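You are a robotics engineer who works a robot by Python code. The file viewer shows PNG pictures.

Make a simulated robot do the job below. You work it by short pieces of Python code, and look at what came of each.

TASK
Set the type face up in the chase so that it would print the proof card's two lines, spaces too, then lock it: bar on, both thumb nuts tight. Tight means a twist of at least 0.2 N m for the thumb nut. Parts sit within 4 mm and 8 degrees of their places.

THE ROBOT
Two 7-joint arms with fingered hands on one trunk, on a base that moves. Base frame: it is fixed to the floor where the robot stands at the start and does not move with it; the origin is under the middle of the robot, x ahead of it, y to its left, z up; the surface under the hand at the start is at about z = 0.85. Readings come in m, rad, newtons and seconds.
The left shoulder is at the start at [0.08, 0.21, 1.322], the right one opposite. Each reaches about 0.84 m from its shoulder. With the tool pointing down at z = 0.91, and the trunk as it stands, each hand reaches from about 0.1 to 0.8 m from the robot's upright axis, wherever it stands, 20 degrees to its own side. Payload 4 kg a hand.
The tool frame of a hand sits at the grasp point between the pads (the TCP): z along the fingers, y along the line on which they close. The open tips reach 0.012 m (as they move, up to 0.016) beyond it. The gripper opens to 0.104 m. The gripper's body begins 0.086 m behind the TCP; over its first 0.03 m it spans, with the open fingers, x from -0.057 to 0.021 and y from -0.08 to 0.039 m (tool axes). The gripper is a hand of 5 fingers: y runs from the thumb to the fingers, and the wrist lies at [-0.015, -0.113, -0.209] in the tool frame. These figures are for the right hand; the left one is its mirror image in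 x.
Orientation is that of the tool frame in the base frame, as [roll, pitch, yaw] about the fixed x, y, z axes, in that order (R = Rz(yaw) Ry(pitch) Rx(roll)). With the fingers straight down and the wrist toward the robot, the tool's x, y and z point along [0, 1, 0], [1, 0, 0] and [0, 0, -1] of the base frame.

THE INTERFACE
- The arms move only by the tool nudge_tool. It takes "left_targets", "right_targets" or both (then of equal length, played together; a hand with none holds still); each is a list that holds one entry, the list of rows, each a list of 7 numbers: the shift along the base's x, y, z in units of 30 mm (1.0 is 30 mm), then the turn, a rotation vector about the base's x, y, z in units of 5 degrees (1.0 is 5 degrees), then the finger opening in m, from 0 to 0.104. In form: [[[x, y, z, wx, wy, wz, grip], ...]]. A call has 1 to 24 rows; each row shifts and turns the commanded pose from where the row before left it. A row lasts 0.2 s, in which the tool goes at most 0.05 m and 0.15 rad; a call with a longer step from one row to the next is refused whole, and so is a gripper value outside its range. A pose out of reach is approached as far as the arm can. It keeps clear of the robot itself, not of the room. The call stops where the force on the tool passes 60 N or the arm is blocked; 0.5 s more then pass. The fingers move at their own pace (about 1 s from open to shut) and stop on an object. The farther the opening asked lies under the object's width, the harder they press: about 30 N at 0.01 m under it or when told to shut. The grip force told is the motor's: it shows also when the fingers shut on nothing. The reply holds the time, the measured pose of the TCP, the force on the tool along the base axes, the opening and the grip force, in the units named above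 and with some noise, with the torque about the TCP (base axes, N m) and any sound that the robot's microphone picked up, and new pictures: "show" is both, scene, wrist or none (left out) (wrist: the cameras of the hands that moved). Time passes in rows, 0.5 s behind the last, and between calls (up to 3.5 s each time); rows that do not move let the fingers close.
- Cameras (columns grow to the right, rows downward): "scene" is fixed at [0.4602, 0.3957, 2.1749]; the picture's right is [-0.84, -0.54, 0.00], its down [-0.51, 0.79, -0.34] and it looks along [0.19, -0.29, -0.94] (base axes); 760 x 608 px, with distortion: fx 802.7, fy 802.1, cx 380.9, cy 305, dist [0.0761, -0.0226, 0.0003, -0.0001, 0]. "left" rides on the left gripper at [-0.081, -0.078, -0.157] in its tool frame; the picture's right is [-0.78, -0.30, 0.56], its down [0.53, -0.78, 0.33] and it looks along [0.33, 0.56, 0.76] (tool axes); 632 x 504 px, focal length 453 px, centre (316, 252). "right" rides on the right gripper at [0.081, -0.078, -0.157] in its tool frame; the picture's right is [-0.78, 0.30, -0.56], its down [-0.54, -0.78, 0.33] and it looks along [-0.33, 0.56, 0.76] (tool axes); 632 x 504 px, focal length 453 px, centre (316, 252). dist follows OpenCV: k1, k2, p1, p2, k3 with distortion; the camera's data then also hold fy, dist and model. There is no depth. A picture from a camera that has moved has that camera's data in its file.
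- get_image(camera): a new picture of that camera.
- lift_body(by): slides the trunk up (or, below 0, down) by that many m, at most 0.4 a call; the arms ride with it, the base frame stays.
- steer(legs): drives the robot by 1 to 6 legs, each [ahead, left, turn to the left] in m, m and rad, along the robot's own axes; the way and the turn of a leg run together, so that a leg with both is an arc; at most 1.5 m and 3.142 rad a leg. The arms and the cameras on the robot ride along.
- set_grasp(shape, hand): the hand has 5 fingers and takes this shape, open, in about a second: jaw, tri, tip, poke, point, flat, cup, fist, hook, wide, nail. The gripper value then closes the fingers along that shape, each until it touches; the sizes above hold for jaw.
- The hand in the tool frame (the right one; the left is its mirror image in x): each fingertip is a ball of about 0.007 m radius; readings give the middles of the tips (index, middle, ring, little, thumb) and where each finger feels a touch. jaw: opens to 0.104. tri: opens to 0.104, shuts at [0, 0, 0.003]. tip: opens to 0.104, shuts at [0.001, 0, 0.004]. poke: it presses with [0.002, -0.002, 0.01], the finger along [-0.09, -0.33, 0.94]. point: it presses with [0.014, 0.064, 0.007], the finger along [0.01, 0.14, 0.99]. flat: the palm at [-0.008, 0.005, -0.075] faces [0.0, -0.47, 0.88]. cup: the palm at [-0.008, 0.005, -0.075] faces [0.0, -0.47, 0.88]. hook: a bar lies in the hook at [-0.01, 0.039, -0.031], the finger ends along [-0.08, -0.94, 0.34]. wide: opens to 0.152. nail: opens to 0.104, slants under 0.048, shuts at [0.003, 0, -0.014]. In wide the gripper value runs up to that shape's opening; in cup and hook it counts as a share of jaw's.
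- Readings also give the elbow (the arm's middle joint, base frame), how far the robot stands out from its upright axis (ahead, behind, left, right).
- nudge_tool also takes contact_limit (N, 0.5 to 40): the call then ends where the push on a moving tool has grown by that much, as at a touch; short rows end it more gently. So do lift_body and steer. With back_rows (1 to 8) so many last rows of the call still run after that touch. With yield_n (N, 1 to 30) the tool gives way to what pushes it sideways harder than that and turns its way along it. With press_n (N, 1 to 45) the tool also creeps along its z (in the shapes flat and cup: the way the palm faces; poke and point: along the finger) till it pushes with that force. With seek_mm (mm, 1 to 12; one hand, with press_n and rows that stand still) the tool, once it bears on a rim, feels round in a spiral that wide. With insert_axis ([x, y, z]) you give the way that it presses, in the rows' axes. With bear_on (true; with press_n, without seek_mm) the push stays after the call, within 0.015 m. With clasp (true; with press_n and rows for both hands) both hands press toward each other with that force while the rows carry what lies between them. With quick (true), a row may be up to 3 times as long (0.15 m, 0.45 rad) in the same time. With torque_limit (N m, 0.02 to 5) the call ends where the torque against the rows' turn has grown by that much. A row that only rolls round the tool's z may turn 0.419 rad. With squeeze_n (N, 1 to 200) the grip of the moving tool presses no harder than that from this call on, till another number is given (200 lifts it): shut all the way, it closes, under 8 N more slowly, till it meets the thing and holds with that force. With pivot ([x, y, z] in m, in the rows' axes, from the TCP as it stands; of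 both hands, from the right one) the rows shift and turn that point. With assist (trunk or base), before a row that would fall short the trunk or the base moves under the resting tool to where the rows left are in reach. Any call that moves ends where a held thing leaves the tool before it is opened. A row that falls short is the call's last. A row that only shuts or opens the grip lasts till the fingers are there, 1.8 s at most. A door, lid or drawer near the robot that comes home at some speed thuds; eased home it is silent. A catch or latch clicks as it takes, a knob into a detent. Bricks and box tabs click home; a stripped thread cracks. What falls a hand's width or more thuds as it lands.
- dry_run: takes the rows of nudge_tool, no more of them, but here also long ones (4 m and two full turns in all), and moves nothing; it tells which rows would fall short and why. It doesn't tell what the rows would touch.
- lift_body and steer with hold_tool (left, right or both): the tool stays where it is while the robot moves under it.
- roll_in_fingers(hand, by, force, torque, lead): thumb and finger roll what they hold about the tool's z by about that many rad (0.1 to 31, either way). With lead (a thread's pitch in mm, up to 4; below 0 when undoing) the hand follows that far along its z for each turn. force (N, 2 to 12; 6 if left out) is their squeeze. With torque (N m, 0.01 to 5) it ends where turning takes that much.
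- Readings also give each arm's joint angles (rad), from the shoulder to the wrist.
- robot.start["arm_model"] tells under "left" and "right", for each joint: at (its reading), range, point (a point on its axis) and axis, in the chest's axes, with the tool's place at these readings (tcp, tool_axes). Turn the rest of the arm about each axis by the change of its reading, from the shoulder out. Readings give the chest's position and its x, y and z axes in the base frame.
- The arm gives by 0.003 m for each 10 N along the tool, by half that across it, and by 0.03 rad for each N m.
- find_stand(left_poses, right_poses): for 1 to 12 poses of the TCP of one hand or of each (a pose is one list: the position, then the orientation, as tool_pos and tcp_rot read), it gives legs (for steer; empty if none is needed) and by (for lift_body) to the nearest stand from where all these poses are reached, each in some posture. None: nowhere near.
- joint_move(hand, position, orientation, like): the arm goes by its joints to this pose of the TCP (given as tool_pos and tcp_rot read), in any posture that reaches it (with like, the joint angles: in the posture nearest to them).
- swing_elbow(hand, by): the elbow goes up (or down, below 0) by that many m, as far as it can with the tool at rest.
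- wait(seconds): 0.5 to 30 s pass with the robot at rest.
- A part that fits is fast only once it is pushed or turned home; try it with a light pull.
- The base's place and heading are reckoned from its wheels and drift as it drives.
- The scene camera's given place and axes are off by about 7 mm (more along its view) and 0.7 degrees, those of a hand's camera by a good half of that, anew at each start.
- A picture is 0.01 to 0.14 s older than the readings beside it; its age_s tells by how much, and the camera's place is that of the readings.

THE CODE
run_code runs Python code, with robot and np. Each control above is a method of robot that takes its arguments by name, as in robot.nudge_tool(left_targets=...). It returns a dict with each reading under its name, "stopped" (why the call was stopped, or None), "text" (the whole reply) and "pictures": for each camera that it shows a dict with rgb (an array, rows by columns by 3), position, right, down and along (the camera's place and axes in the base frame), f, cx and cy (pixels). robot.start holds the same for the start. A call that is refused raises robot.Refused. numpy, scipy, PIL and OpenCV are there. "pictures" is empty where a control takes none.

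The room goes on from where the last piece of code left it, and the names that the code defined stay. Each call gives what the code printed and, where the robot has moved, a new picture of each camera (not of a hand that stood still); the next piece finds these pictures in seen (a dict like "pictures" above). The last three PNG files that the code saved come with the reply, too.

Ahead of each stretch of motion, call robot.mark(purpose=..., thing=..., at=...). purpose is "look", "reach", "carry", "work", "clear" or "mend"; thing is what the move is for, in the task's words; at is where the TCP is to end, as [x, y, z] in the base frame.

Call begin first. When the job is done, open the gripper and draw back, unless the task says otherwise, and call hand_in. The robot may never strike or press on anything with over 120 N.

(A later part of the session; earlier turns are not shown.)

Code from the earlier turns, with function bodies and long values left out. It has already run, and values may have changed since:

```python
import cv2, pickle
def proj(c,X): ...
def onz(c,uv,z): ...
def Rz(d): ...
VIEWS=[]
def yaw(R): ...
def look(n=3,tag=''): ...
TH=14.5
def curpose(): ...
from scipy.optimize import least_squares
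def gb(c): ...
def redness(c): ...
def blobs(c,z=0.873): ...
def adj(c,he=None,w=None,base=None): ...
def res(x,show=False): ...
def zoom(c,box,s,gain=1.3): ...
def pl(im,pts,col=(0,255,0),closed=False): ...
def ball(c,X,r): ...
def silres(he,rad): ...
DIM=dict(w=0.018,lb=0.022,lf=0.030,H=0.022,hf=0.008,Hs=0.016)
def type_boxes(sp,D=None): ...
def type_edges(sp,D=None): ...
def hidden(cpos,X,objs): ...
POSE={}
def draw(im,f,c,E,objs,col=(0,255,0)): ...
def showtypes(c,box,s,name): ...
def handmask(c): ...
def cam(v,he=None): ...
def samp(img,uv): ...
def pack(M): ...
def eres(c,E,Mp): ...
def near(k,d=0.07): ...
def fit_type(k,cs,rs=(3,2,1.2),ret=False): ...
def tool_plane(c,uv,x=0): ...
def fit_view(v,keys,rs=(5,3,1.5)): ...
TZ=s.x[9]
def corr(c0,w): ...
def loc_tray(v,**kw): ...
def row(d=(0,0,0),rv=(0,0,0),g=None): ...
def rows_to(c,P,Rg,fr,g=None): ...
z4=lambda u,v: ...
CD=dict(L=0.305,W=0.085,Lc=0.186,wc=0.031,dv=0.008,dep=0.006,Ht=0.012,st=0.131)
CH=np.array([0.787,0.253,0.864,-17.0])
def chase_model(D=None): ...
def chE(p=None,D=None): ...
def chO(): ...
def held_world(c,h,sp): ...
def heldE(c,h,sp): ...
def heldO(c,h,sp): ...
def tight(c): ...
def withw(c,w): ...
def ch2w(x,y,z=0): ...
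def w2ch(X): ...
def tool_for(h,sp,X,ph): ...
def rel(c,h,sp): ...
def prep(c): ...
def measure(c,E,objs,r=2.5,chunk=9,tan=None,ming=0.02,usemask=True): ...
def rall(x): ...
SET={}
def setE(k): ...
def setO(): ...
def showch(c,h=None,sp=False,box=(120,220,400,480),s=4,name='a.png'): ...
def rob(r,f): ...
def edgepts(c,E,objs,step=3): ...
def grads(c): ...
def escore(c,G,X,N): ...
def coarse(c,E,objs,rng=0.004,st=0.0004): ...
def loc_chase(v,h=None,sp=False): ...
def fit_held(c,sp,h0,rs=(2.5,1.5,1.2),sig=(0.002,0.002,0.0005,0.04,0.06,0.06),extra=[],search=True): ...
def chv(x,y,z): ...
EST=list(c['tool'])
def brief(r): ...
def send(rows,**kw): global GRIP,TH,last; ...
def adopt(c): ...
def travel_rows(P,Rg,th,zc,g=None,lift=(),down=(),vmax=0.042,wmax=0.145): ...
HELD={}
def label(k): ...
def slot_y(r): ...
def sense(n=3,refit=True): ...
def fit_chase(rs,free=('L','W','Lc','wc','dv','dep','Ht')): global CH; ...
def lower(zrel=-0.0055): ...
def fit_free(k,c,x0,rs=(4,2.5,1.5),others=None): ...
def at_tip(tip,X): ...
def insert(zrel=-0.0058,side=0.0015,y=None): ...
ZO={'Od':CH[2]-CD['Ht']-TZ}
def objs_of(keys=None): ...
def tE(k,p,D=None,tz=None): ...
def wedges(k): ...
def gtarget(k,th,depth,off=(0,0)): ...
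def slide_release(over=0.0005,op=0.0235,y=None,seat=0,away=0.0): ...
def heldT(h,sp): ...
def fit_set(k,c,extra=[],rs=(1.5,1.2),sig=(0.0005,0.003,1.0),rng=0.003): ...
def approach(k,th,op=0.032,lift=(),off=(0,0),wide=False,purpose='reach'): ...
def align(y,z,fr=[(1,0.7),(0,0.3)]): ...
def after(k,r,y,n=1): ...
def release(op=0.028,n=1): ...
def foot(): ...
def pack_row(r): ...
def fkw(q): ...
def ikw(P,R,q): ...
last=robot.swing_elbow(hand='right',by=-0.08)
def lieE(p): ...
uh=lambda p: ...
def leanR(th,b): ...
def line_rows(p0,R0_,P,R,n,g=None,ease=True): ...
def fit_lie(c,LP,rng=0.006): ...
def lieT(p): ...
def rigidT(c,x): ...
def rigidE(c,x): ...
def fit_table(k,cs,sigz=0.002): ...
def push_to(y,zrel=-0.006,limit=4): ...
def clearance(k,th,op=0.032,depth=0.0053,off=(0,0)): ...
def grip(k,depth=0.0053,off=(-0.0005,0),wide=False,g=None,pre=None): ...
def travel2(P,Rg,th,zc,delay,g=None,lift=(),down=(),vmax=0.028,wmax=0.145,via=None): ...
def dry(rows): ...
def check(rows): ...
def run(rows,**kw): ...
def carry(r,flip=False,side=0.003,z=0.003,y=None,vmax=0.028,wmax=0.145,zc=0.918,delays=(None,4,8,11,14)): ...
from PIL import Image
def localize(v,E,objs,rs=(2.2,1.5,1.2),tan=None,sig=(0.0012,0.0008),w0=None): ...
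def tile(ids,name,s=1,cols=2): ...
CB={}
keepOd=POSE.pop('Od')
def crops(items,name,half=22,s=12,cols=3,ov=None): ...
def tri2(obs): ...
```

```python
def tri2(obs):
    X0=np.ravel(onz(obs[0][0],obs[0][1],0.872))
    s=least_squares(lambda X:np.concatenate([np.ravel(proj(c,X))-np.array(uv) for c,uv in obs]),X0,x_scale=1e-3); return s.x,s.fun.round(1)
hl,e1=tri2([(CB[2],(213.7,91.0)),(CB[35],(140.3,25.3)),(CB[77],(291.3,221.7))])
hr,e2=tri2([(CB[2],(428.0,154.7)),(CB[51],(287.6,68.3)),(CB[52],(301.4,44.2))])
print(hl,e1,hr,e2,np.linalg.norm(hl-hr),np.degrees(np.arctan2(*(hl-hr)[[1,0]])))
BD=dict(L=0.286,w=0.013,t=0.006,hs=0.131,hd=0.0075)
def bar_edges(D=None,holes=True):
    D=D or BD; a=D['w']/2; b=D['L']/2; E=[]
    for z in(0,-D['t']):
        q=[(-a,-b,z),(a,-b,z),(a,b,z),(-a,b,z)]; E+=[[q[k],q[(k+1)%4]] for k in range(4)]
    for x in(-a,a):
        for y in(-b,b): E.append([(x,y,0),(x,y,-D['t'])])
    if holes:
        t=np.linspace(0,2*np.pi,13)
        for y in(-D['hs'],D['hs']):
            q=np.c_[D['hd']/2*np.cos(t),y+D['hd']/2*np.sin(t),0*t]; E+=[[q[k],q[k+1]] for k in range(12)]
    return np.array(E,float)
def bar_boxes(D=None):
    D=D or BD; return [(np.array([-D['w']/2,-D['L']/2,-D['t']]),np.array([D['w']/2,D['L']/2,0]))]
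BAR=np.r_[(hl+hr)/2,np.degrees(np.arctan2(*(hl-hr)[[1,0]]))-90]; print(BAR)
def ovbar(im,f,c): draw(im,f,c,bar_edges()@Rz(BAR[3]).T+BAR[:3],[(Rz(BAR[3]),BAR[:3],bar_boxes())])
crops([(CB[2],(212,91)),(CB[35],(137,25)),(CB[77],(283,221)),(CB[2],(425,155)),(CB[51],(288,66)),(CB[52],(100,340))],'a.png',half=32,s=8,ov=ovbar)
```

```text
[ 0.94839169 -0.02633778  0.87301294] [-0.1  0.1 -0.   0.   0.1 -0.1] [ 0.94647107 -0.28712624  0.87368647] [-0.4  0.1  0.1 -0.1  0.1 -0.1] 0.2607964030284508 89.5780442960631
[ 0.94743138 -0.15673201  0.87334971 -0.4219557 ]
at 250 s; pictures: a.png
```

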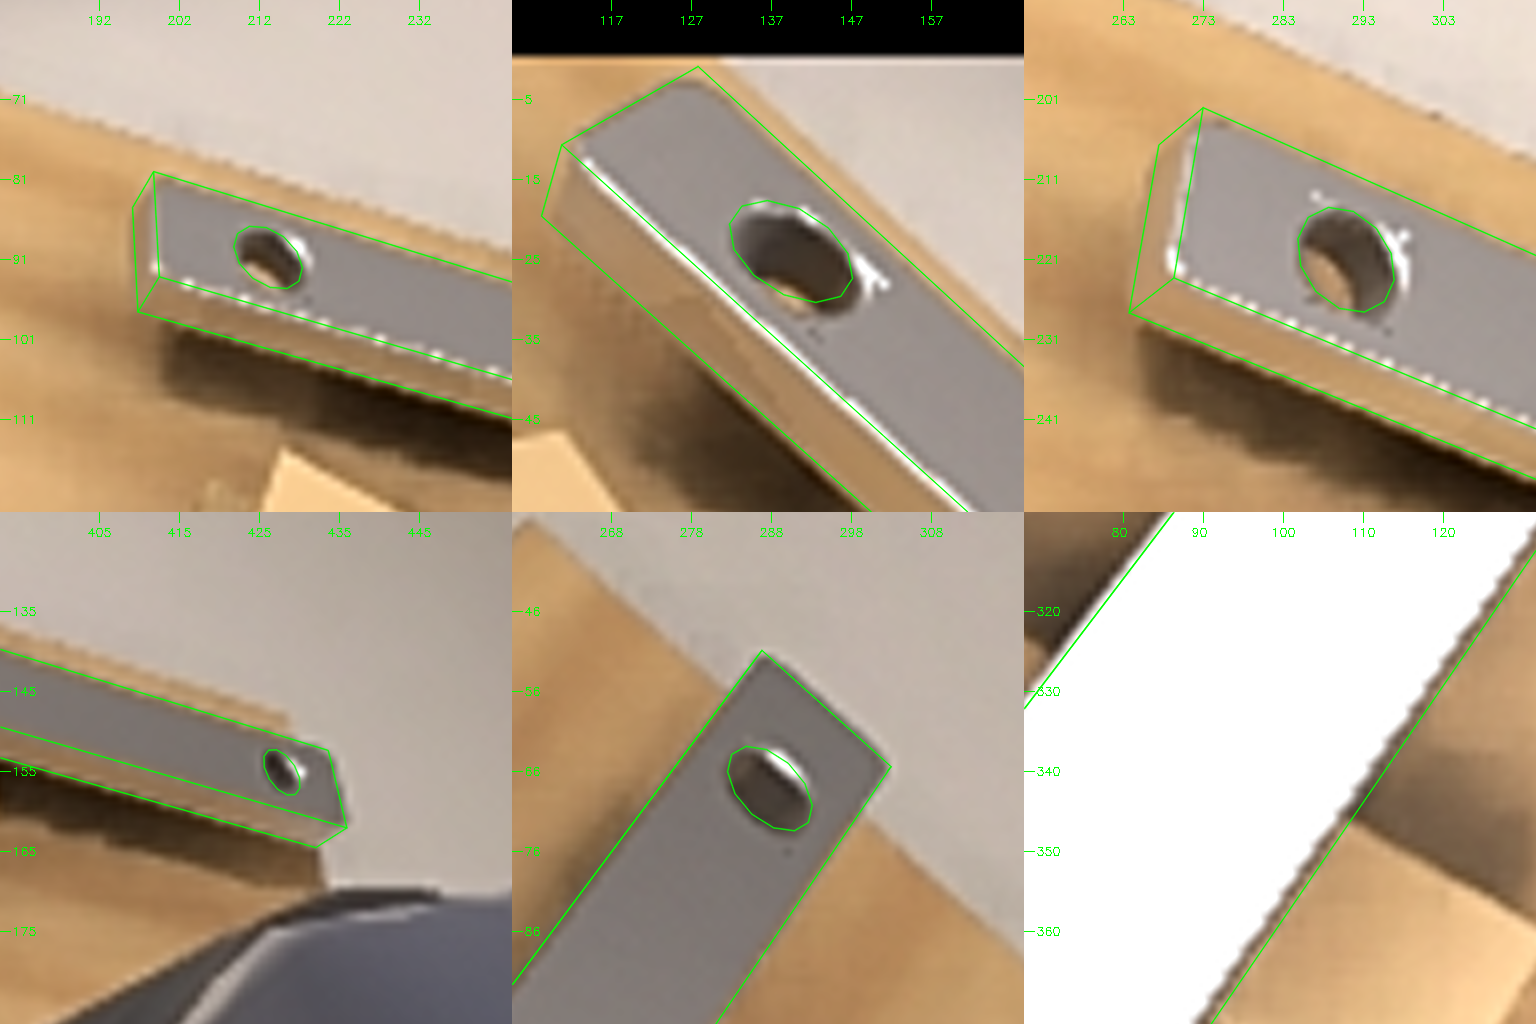

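```python
c,d=approach('sp1',-18,op=0.025,off=(0,-0.0033),wide=True)
print(POSE['sp1'],last['right_fingertips'],TH,last['right_elbow'])
im,f=zoom(c,(170,170,420,450),4); ob=objs_of()
for k in POSE: draw(im,f,c,wedges(k),ob)
ovbar(im,f,c); Image.fromarray(im).save('a.png')
```

```text
t 254.1 F [0.2, 0.7, 0.1] w 0.0248 gf 0.0 stop None q [1.15, 0.4, -0.71, 1.43, 0.18, -1.1, 0.14]
  loc n 38 mad 0.15 dtool [ 1.   0.2 -0.1] drot [ 0.   -0.    0.01]
  moved-vs-told [0.5 0.4 1.1] [0.55 0.13 0.16]
  refit sp1 (33, np.float64(0.2169115728319865)) [-0.03 -0.01 -0.43]
[ 0.91407382 -0.03391731 71.73927503] [[0.0006, 0.0209, 0.0044], [-0.0092, -0.0034, -0.0482], [-0.0255, -0.0073, -0.0566], [-0.0357, -0.0082, -0.0615], [0.0, -0.0216, 0.0033]] -18.047093263106955 [0.5081, 0.0321, 1.0376]
at 254 s; pictures: scene, right, a.png
```

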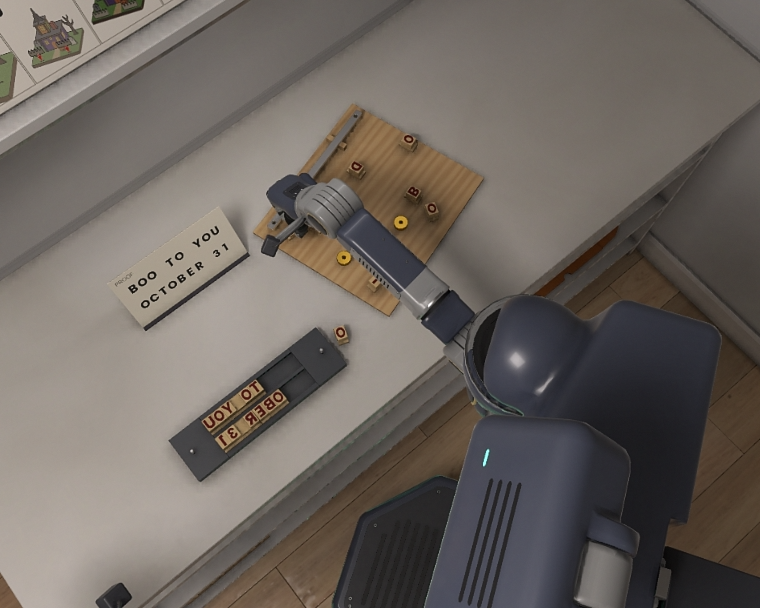

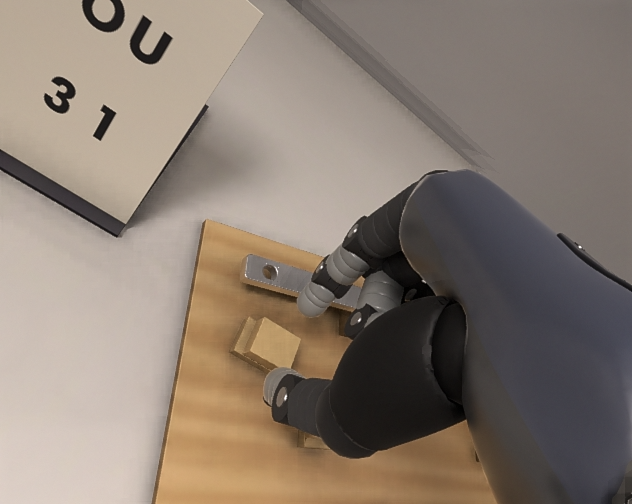

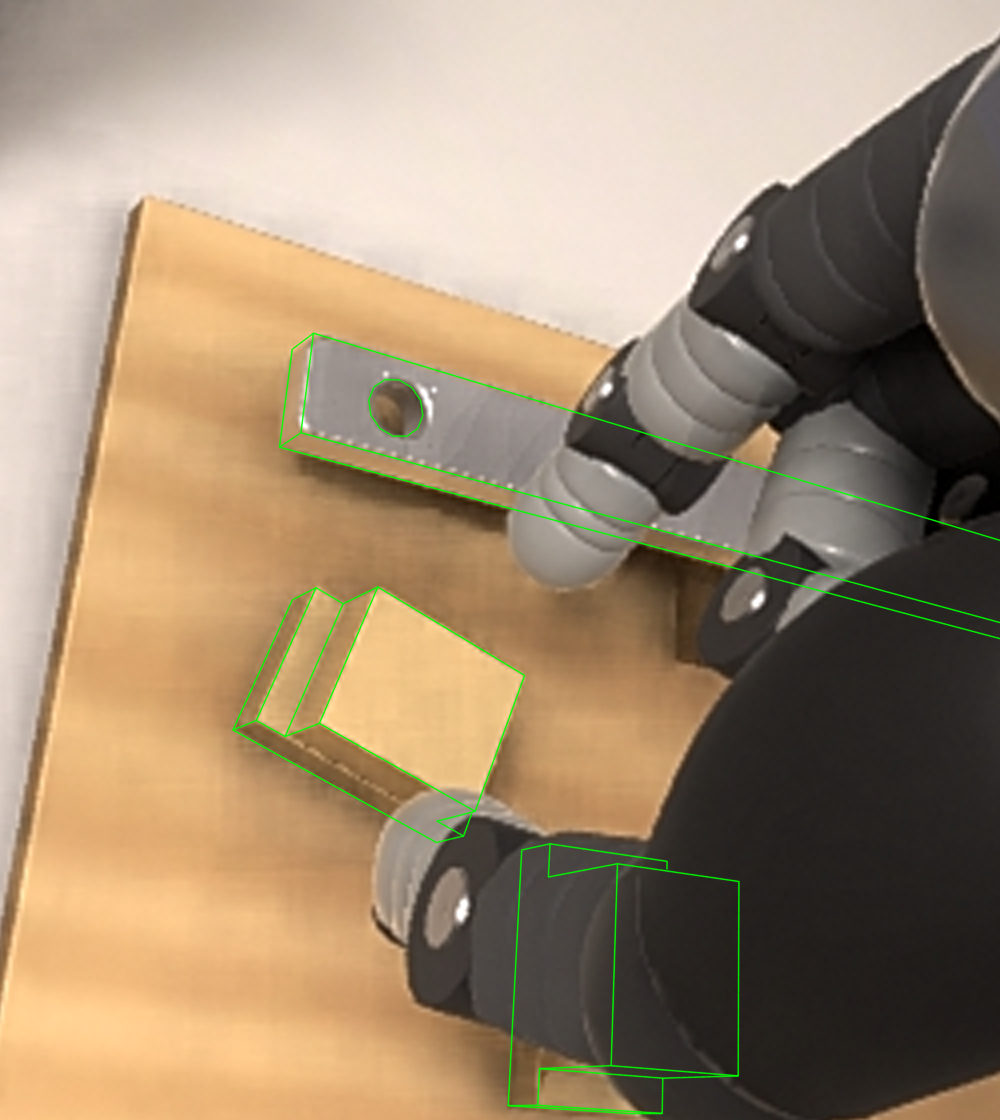

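```python
th=TH+((POSE['sp1'][2]+90-TH+90)%180-90)
P1,R=gtarget('sp1',th,0.0006,(-0.0003,-0.0035)); P2,_=gtarget('sp1',th,0.0015,(-0.0003,-0.0098)); P3,_=gtarget('sp1',th,0.0050,(-0.0003,-0.0083))
rows=rows_to({'tool':EST},P1,R,[(0.9,0.35),(0.1,0.42),(0,0.23)])+[row((P2-P1)*0.5),row((P2-P1)*0.5),row(P3-P2)]
send(rows,contact_limit=3)
v=look(2,'presp1'); old=POSE.pop('sp1'); c=localize(v,np.concatenate([wedges(k) for k in POSE]+[bar_edges(holes=False)@Rz(BAR[3]).T+BAR[:3]]),objs_of()+[(Rz(BAR[3]),BAR[:3],bar_boxes())])
POSE['sp1']=old+np.r_[(R@[0,-0.0055,0])[:2],0]; ZO['sp1']=0.0; fit_table('sp1',[tight(c)],sigz=0.0003); print(POSE['sp1']-old)
im,f=zoom(c,(200,170,420,450),4); ob=objs_of()
for k in POSE: draw(im,f,c,wedges(k),ob)
ovbar(im,f,c); Image.fromarray(im).save('a.png'); print(c['tool'][0]-EST[0])
```

```text
t 256.1 F [0.7, -0.1, -0.7] w 0.0248 gf 0.1 stop None q [1.18, 0.36, -0.76, 1.39, 0.15, -1.01, 0.16]
  loc n 16 mad 0.15 dtool [2.6 1.1 0.4] drot [ 0.   -0.01  0.01]
  table fit sp1 [ 0.9103 -0.0325 72.359   0.8559] 56 0.13
[-0.00378544  0.00144418  0.6197654 ]
[ 0.00068624 -0.0012619  -0.00093505]
at 256 s; pictures: scene, right, a.png
```

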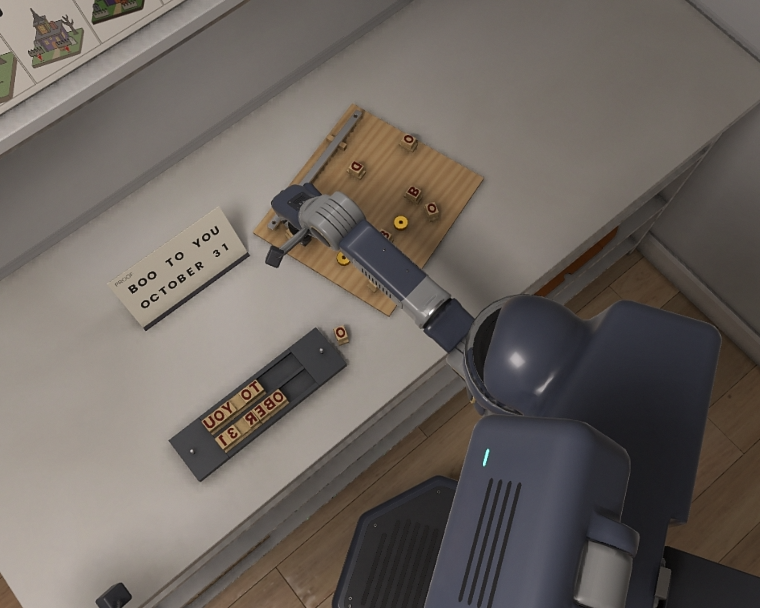

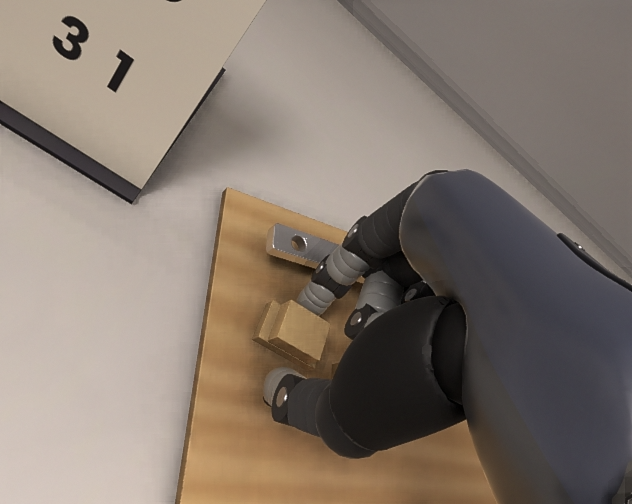

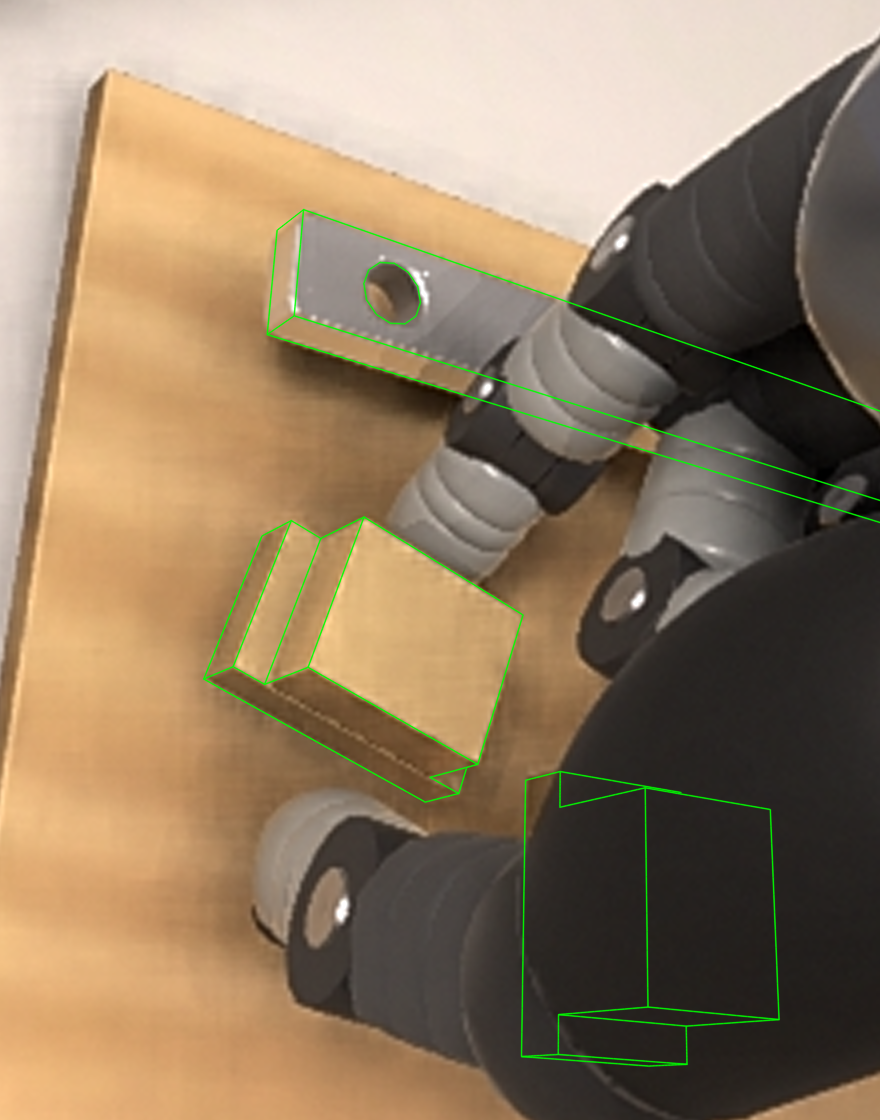

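```python
adopt(c); top_=np.r_[POSE['sp1'][:2],TZ+DIM['Hs']]; ht=EST[1].T@(top_-EST[0]); print(ht*1000)
dx=ht[0]-0.0005
send([row(EST[1]@np.array([dx,0.001,0])),row(g=0.0130)],squeeze_n=5)
t=np.array(last['right_fingertips']); print(t[0],t[4],last.get('right_touch'))
HELD.update(k='sp1',sp=True,h=np.array([0.0005,(t[0,1]+t[4,1])/2+0.0003,ht[2],0,0,0]),from_=POSE.pop('sp1'),wide=True); ZO.pop('sp1')
v=look(2,'gripsp1'); c=cam(v); HELD['h']=fit_held(c,True,HELD['h'],sig=(0.002,0.002,0.0007,0.04,0.06,0.06)); HELD['v0']=v
tc=last.get('right_touch'); assert tc and tc[0] and tc[4] and last['right_gripper_force']>1.5
ysp=slot_y(0)-0.025; print(ysp)
c=carry(0,False,side=0.0,z=0.003,y=ysp)
showch(c,HELD['h'],True,(140,200,420,490),4,'b.png')
```

```text
moved-vs-told [ 0.7 -1.3 -0.9] [-0.22 -0.26 -0.09]
[ 1.76724492  2.7166247  -2.52419308]
  t 257.4 F [0.0, 0.6, 0.6] w 0.0172 gf 5.1 stop None q [1.17, 0.37, -0.76, 1.38, 0.15, -1.01, 0.16]
[0.0008 0.0154 0.0046] [ 0.0001 -0.0141  0.0039] [[0.0008, 0.0091, 0.0035], None, None, None, [0.0, -0.0077, 0.0026]]
  held [-0.6  0.7 -2.5] [ 1.6  0.3 -2.4] n 40 mad 0.14
-0.051131590257742394
  path None 17
  t 262.4 F [-0.4, -0.6, 0.3] w 0.0159 gf 4.6 stop None q [-0.8, 0.57, 0.93, 1.24, -1.05, -1.93, 1.99]
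  tips [0.0008, 0.0154, 0.0046] [0.0001, -0.0141, 0.0039] elbow [0.5112, 0.2606, 1.0639]
  loc n 282 mad 0.11 dtool [-2.4 -0.4  0.3] drot [-0.04  0.03 -0.07]
  moved-vs-told [-3.2 -0.4  0.2] [-0.06  0.08 -0.01]
  held [-0.3  0.6 -2.5] [ 0.4  1.6 -1.4] n 40 mad 0.06
  set Oa [18.48  9.37  0.29] n 23 mad 0.05 score 0.24
  set T1 [18.53 -8.58  0.28] n 38 mad 0.15 score 0.25
  set B1 [-18.1   -8.85   0.86] n 20 mad 0.06 score 0.2
  set Ob not seen
  foot in chase mm [ 16.03 -52.71   3.11] rot [-1.3 -1.2 -1. ]
at 262 s; pictures: scene, right, b.png
```

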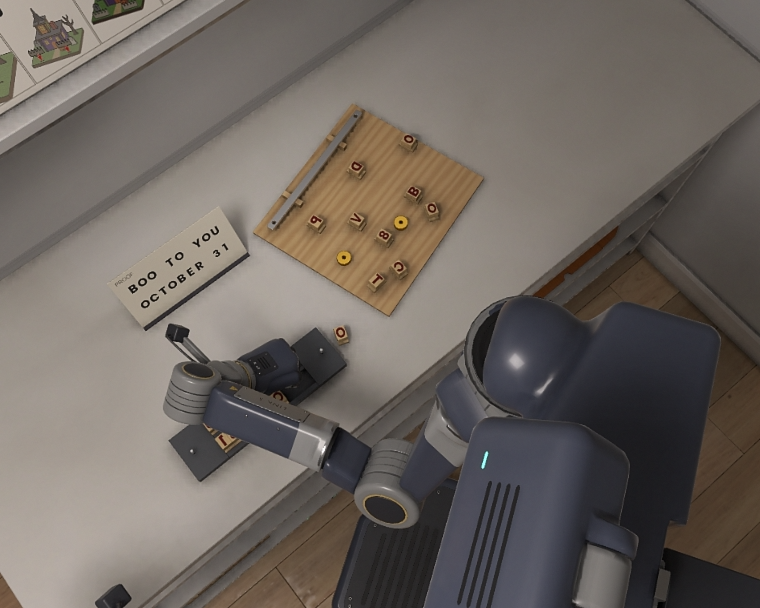

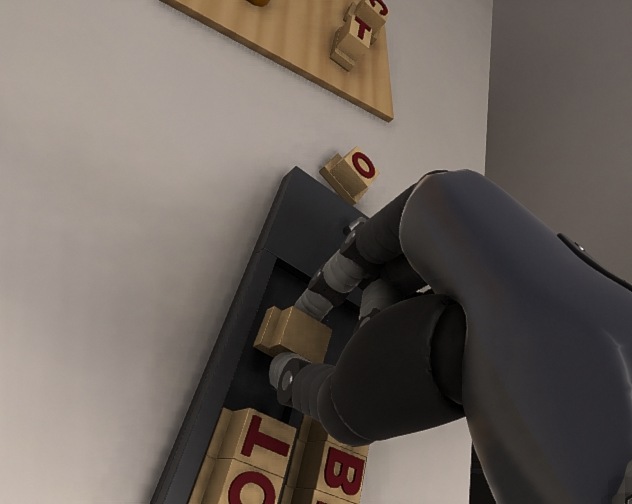

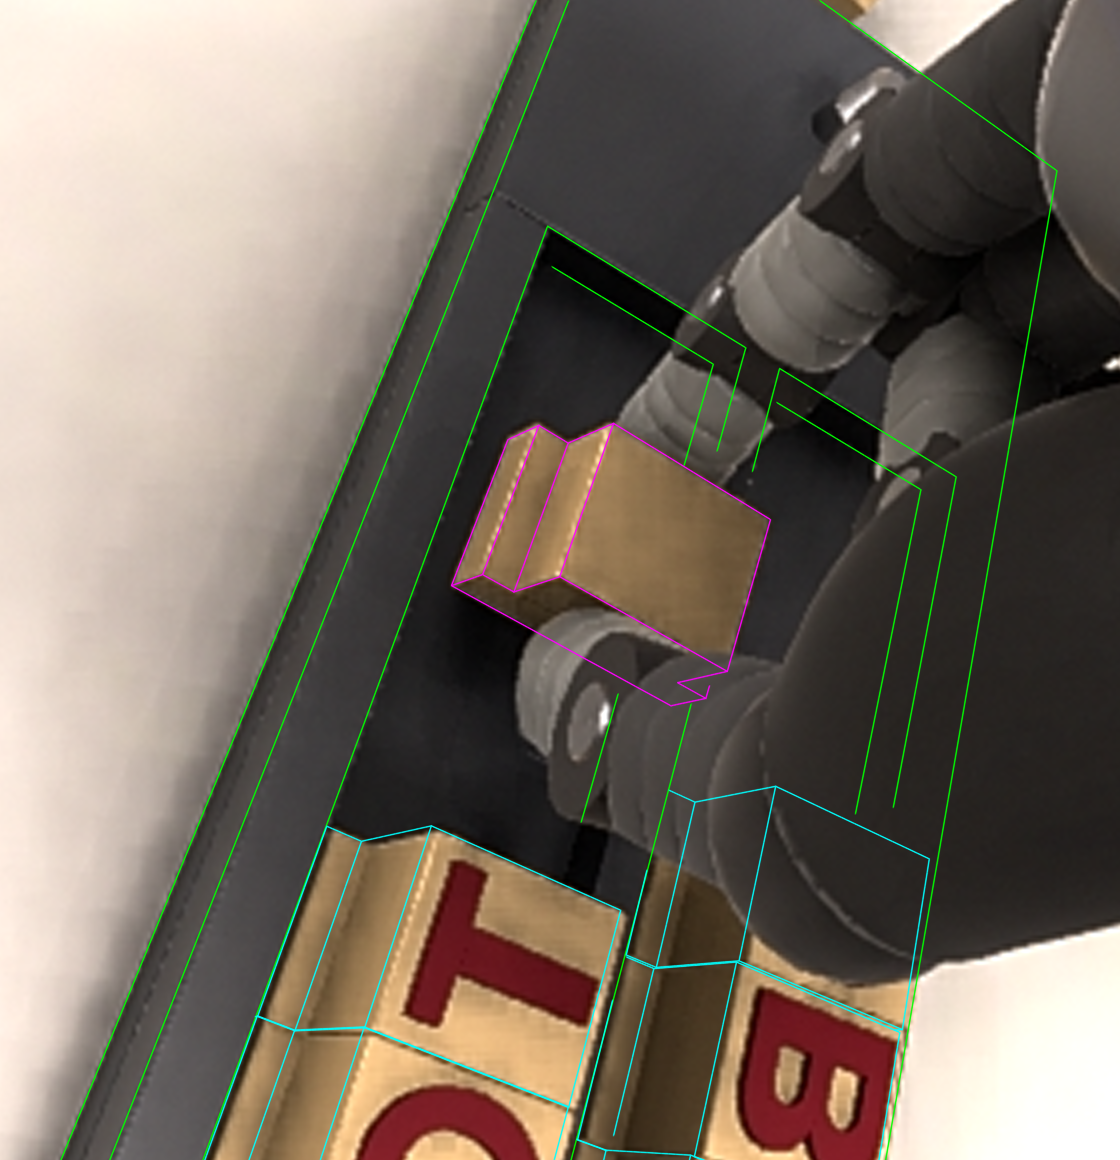

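```python
ok=insert(zrel=-0.0058,side=0.0,y=ysp); print(ok)
c=sense(2,False)
assert ok and HELD['X'][2]<-0.004
c=release(0.022,n=1)
showch(c,None,False,(140,100,460,500),3,'a.png')
fit_table('Od',[tight(c)],sigz=0.004)
```

```text
t 263.0 F [-0.7, 0.3, -0.4] w 0.0159 gf 4.7 stop None q [-0.78, 0.58, 0.93, 1.24, -1.04, -1.92, 1.96]
  loc n 302 mad 0.2 dtool [-2.6 -0.3 -2.9] drot [-0.01  0.03 -0.02]
  moved-vs-told [-1.1 -0.4 -2.6] [-0.   -0.07 -0.13]
  held [-0.3  0.6 -2.4] [ 0.4  1.6 -1.5] n 40 mad 0.08
  foot in chase mm [ 17.23 -51.91  -1.17] rot [-0.  -0.1 -0.1]
  t 264.3 F [-1.9, 0.0, 1.5] w 0.0166 gf 4.9 stop None q [-0.78, 0.58, 0.93, 1.22, -1.03, -1.91, 1.97]
True
  loc n 295 mad 0.23 dtool [-2.4 -0.1 -2.1] drot [-0.04  0.04 -0.09]
  moved-vs-told [-0.   0.8  1.1] [-0.04 -0.02 -0.27]
  held [-1.7  1.6 -2.4] [ 0.9  2.8 -1.2] n 38 mad 0.12
  foot in chase mm [ 16.82 -51.2   -4.66] rot [ 0.5 -1.3 -0.6]
  t 265.8 F [-0.7, -0.1, 0.2] w 0.0227 gf 0.1 stop None q [-0.81, 0.62, 0.98, 1.29, -1.11, -1.94, 1.89]
  loc n 319 mad 0.32 dtool [-2.5  0.9 -0.3] drot [-0.06  0.04 -0.13]
  moved-vs-told [1.5 0.1 1.2] [ 0.05 -0.11  0.04]
  set sp1 [ 18.66 -51.38  -0.26] n 31 mad 0.12 score 0.29
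  table fit Od [  0.7338   0.0788 -36.5276   0.8494] 33 0.15
at 266 s; pictures: scene, right, a.png
```

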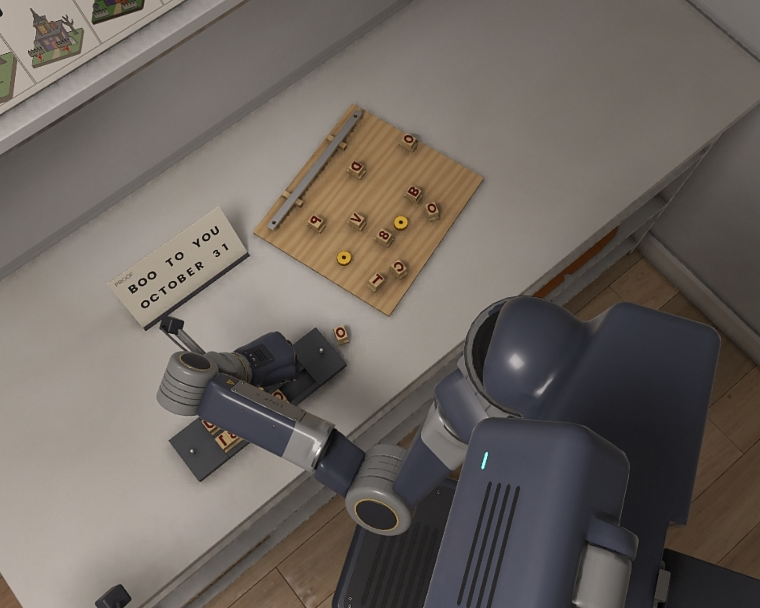

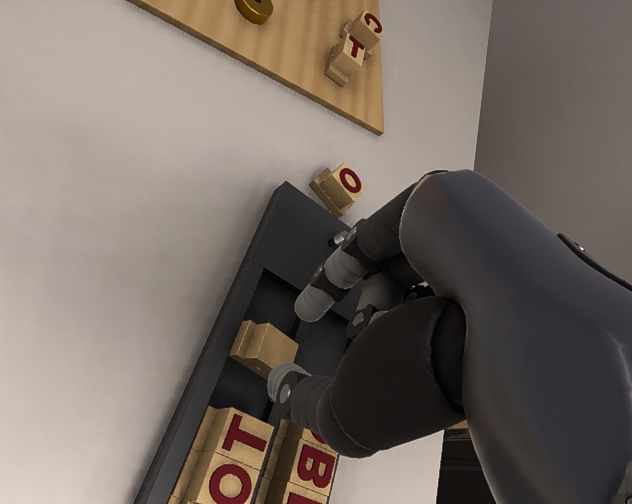

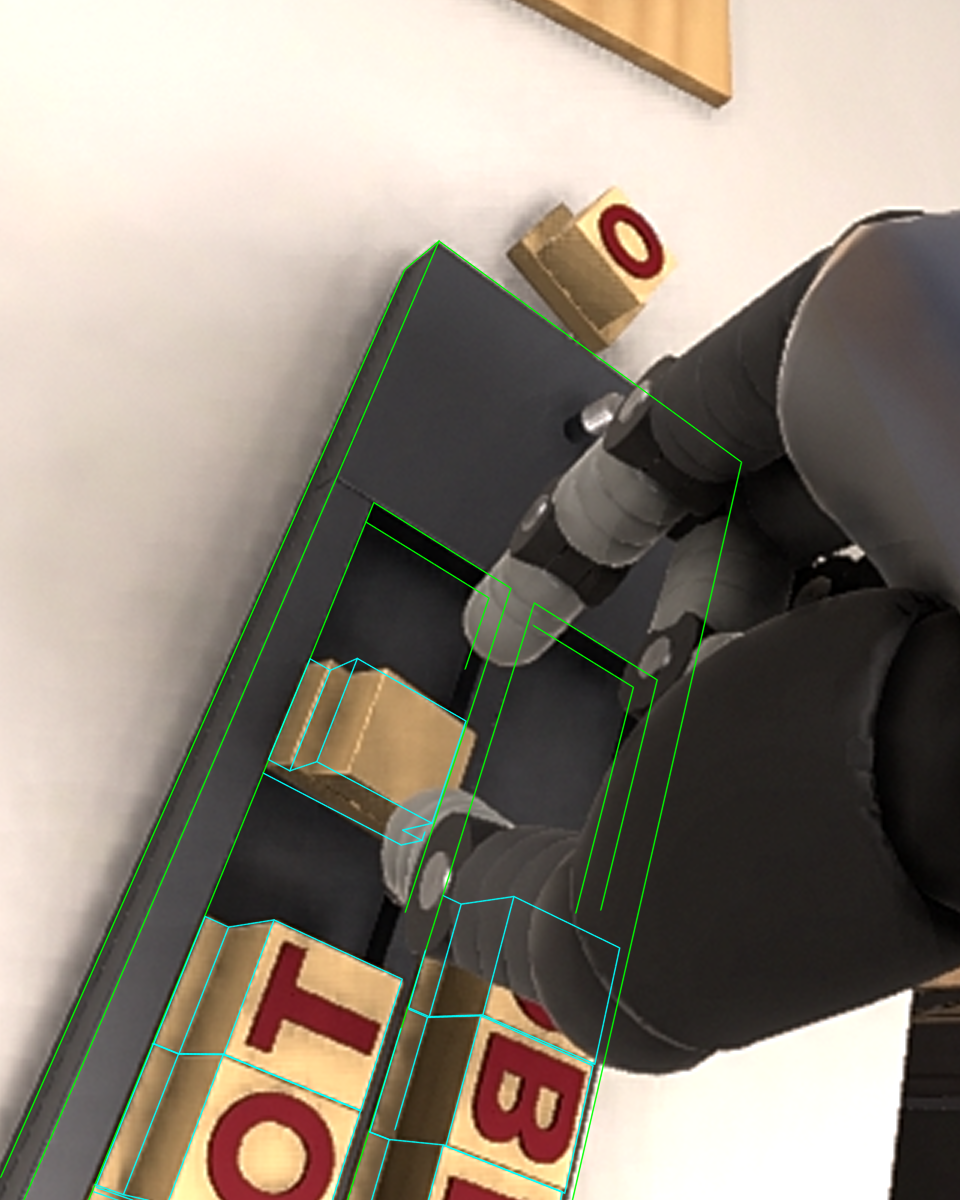

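```python
v=look(4,'tiltsp1'); keep=SET.pop('sp1'); c=localize(v,np.concatenate([chE()]+[setE(j) for j in SET]),chO()+setO()+[(Rz(CH[3]),ch2w(keep[0],keep[1],-CD['dep']),type_boxes(True))]); SET['sp1']=keep
res_=[]
for tilt in(-0.25,-0.15,-0.08,0.1):
    x0=np.array([0.0175,-0.0514,-0.0072+abs(tilt)*0.015,0,tilt,0]); res_.append(fit_free('sp1',c,x0))
ims=[]
for x,E,ob in res_[:2]:
    im,f=zoom(c,(215,295,325,405),8,1.5); draw(im,f,c,chE(),ob); draw(im,f,c,E,ob,(0,255,255)); ims.append(im)
Image.fromarray(np.hstack(ims)).save('a.png')
im,f=zoom(c,(215,295,325,405),9,1.8); Image.fromarray(im).save('b.png')
```

```text
loc n 316 mad 0.29 dtool [-2.5  0.9 -0.3] drot [-0.07  0.04 -0.14]
sp1 [ 16.7 -50.2  -4. ] [ -1.3 -17.9  -0.4] 26 0.11442139901400099
sp1 [ 18.  -50.9  -6. ] [  0.3 -11.   -0.4] 40 0.1709028069415971
sp1 [ 18.3 -50.8  -5.8] [  0.2 -11.1  -0.4] 35 0.10477517414615134
sp1 [ 19.2 -51.   -6.4] [ 1.5 -1.1 -1.3] 33 0.14041644991981045
at 266 s; pictures: a.png, b.png
```

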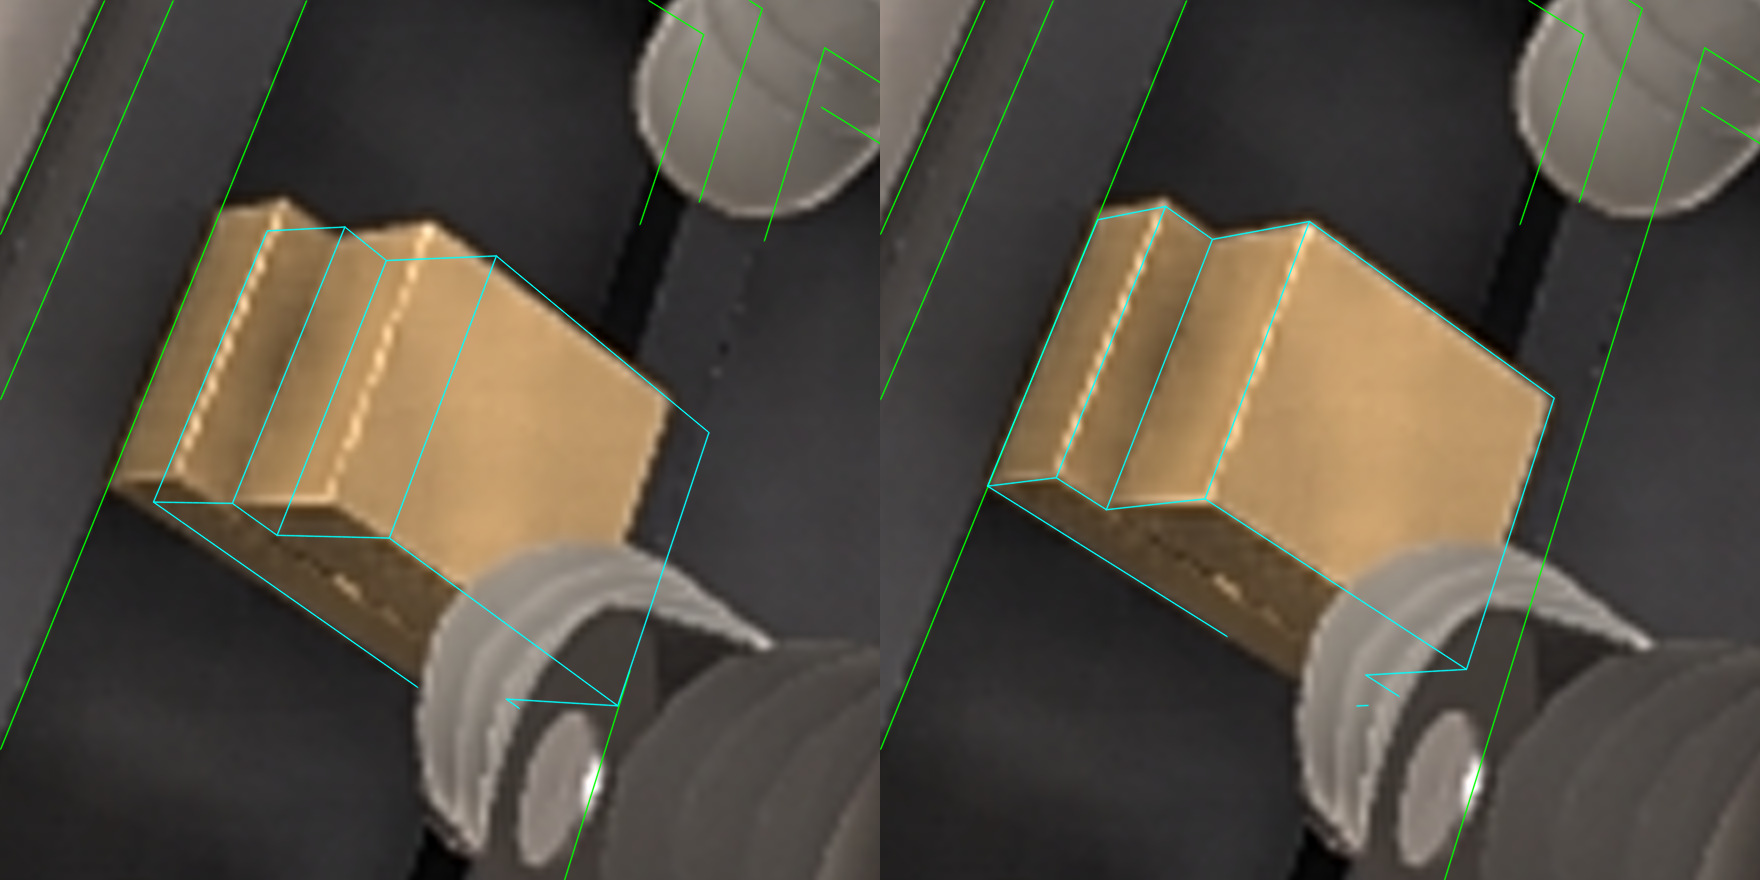

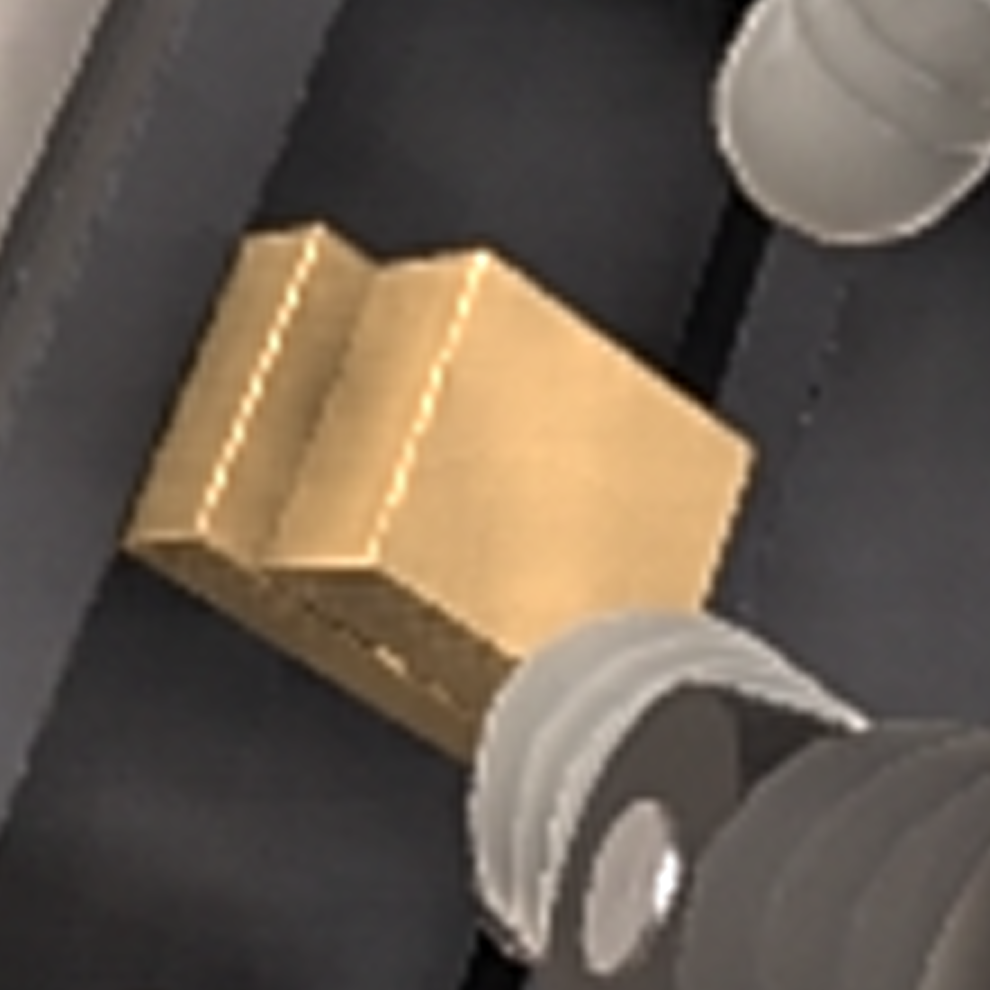

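```python
adopt(c)
t4=np.array([0,-0.0190,0.003]); R=EST[1]
print(w2ch(EST[0]+R@t4)*1000, last['right_fingertips'][4])
P=ch2w(0.0228,-0.0520,0.0175)-R@t4
robot.mark(purpose='mend',thing='type space',at=P.round(4).tolist())
P1=P+[0,0,0.006]; d=P1-EST[0]
r=send([row(d*[0.6,0.6,0.25]),row(d*[0.4,0.4,0.75]),row((0,0,-0.003)),row((0,0,-0.002)),row((0,0,-0.001))],contact_limit=4)
v=look(2,'press'); keep=SET.pop('sp1'); c=localize(v,np.concatenate([chE()]+[setE(j) for j in SET]),chO()+setO()+[(Rz(CH[3]),ch2w(keep[0],keep[1],-CD['dep']),type_boxes(True))]); SET['sp1']=keep; adopt(c)
print(w2ch(EST[0]+R@t4)*1000)
showch(c,None,False,(190,260,380,480),5,'a.png')
```

```text
moved-vs-told [-0. -0. -0.] [-0.  0. -0.]
[ 19.99422811 -30.34235718  34.73141228] [-0.0004, -0.0178, 0.0034]
  t 267.9 F [0.4, -0.1, 0.5] w 0.0233 gf 0.1 stop None q [-0.84, 0.61, 1.09, 1.3, -1.14, -1.86, 1.86]
  loc n 287 mad 0.15 dtool [-0.9  0.5 -0.1] drot [ 0.01  0.02 -0.01]
  moved-vs-told [-0.3 -0.5  0.3] [ 0.03 -0.04  0.06]
[ 22.6200997  -52.57806532  17.83799166]
at 268 s; pictures: scene, right, a.png
```

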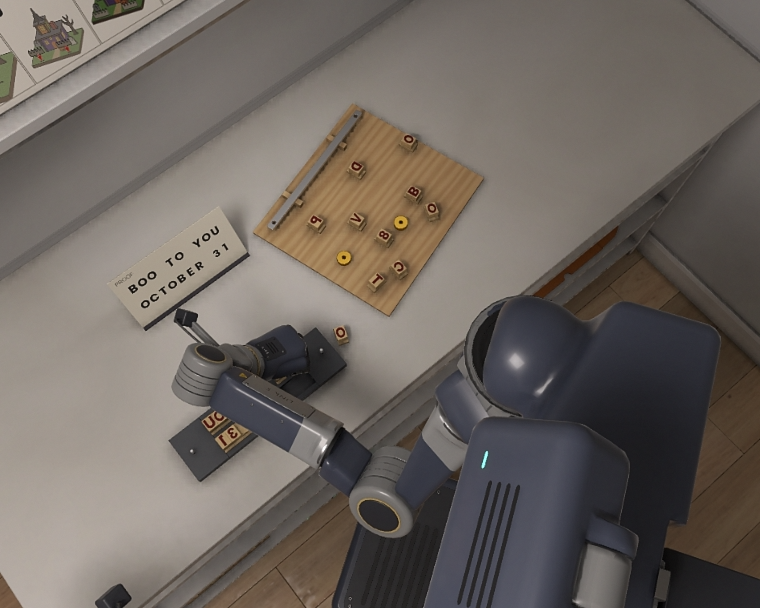

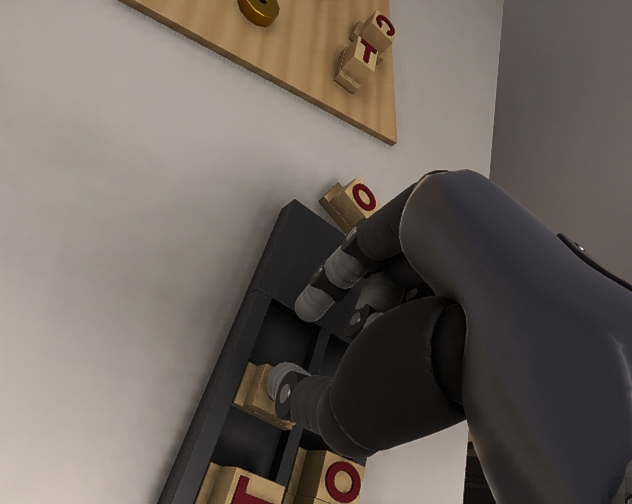

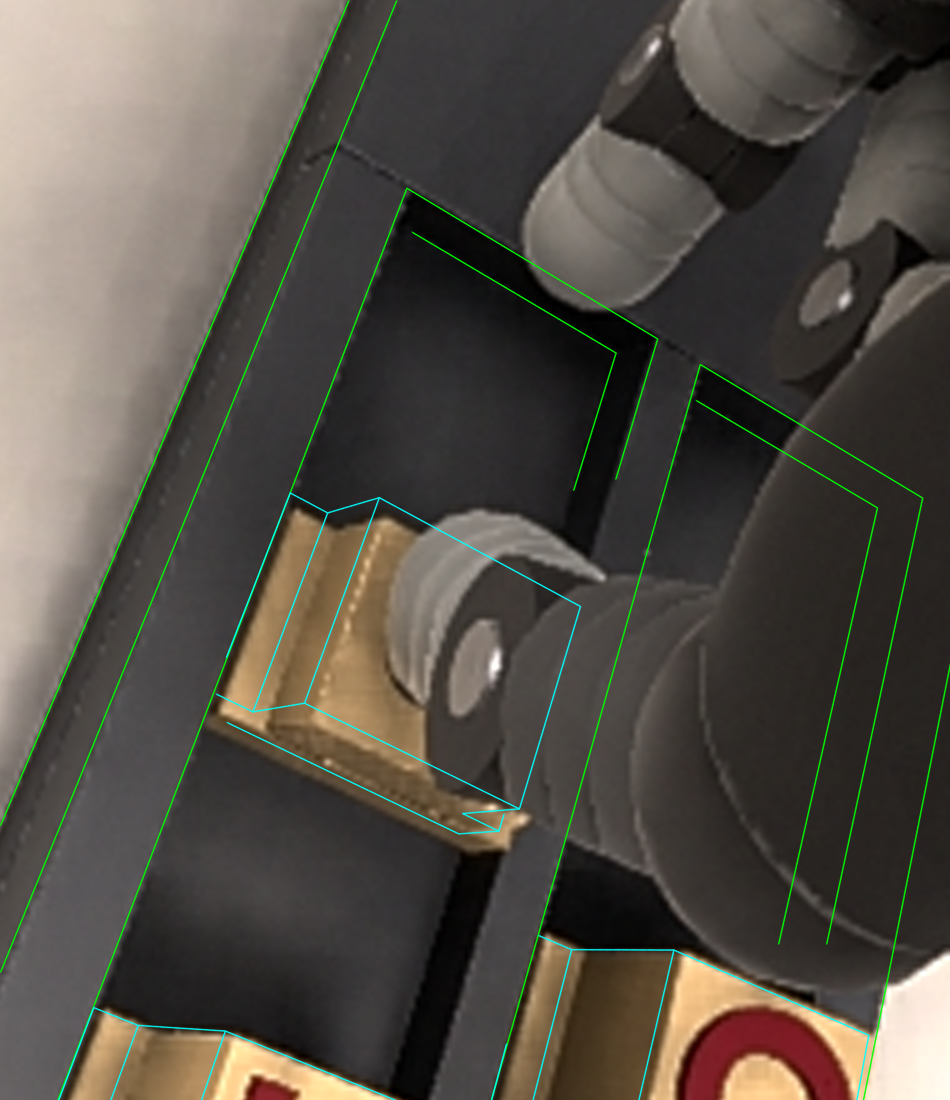

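```python
x,E,ob=fit_free('sp1',c,np.array([0.018,-0.050,-0.0072,0,0,0]))
assert abs(np.degrees(x[4]))<4
SET['sp1']=np.array([0.0183,x[1],0.0])
c,d=approach('Of',-38,op=0.030,lift=(0.008,0.012))
showtypes(c,(160,230,420,480),3,'a.png')
```

```text
sp1 [ 17.3 -50.2  -6.8] [-0.3  2.  -0.5] 39 0.15657323219687583
  t 271.7 F [0.3, -0.2, 0.2] w 0.0316 gf 0.0 stop None q [-0.83, -0.6, 1.57, 1.64, 0.45, -0.99, 0.26]
  loc n 214 mad 0.17 dtool [-0.6  0.   0.9] drot [-0.02  0.    0.01]
  moved-vs-told [1.7 1.6 0.5] [-0.11  0.1   0.25]
  refit Of (29, np.float64(0.22056972543656478)) [-0.11  0.05  0.31]
at 272 s; pictures: scene, right, a.png
```

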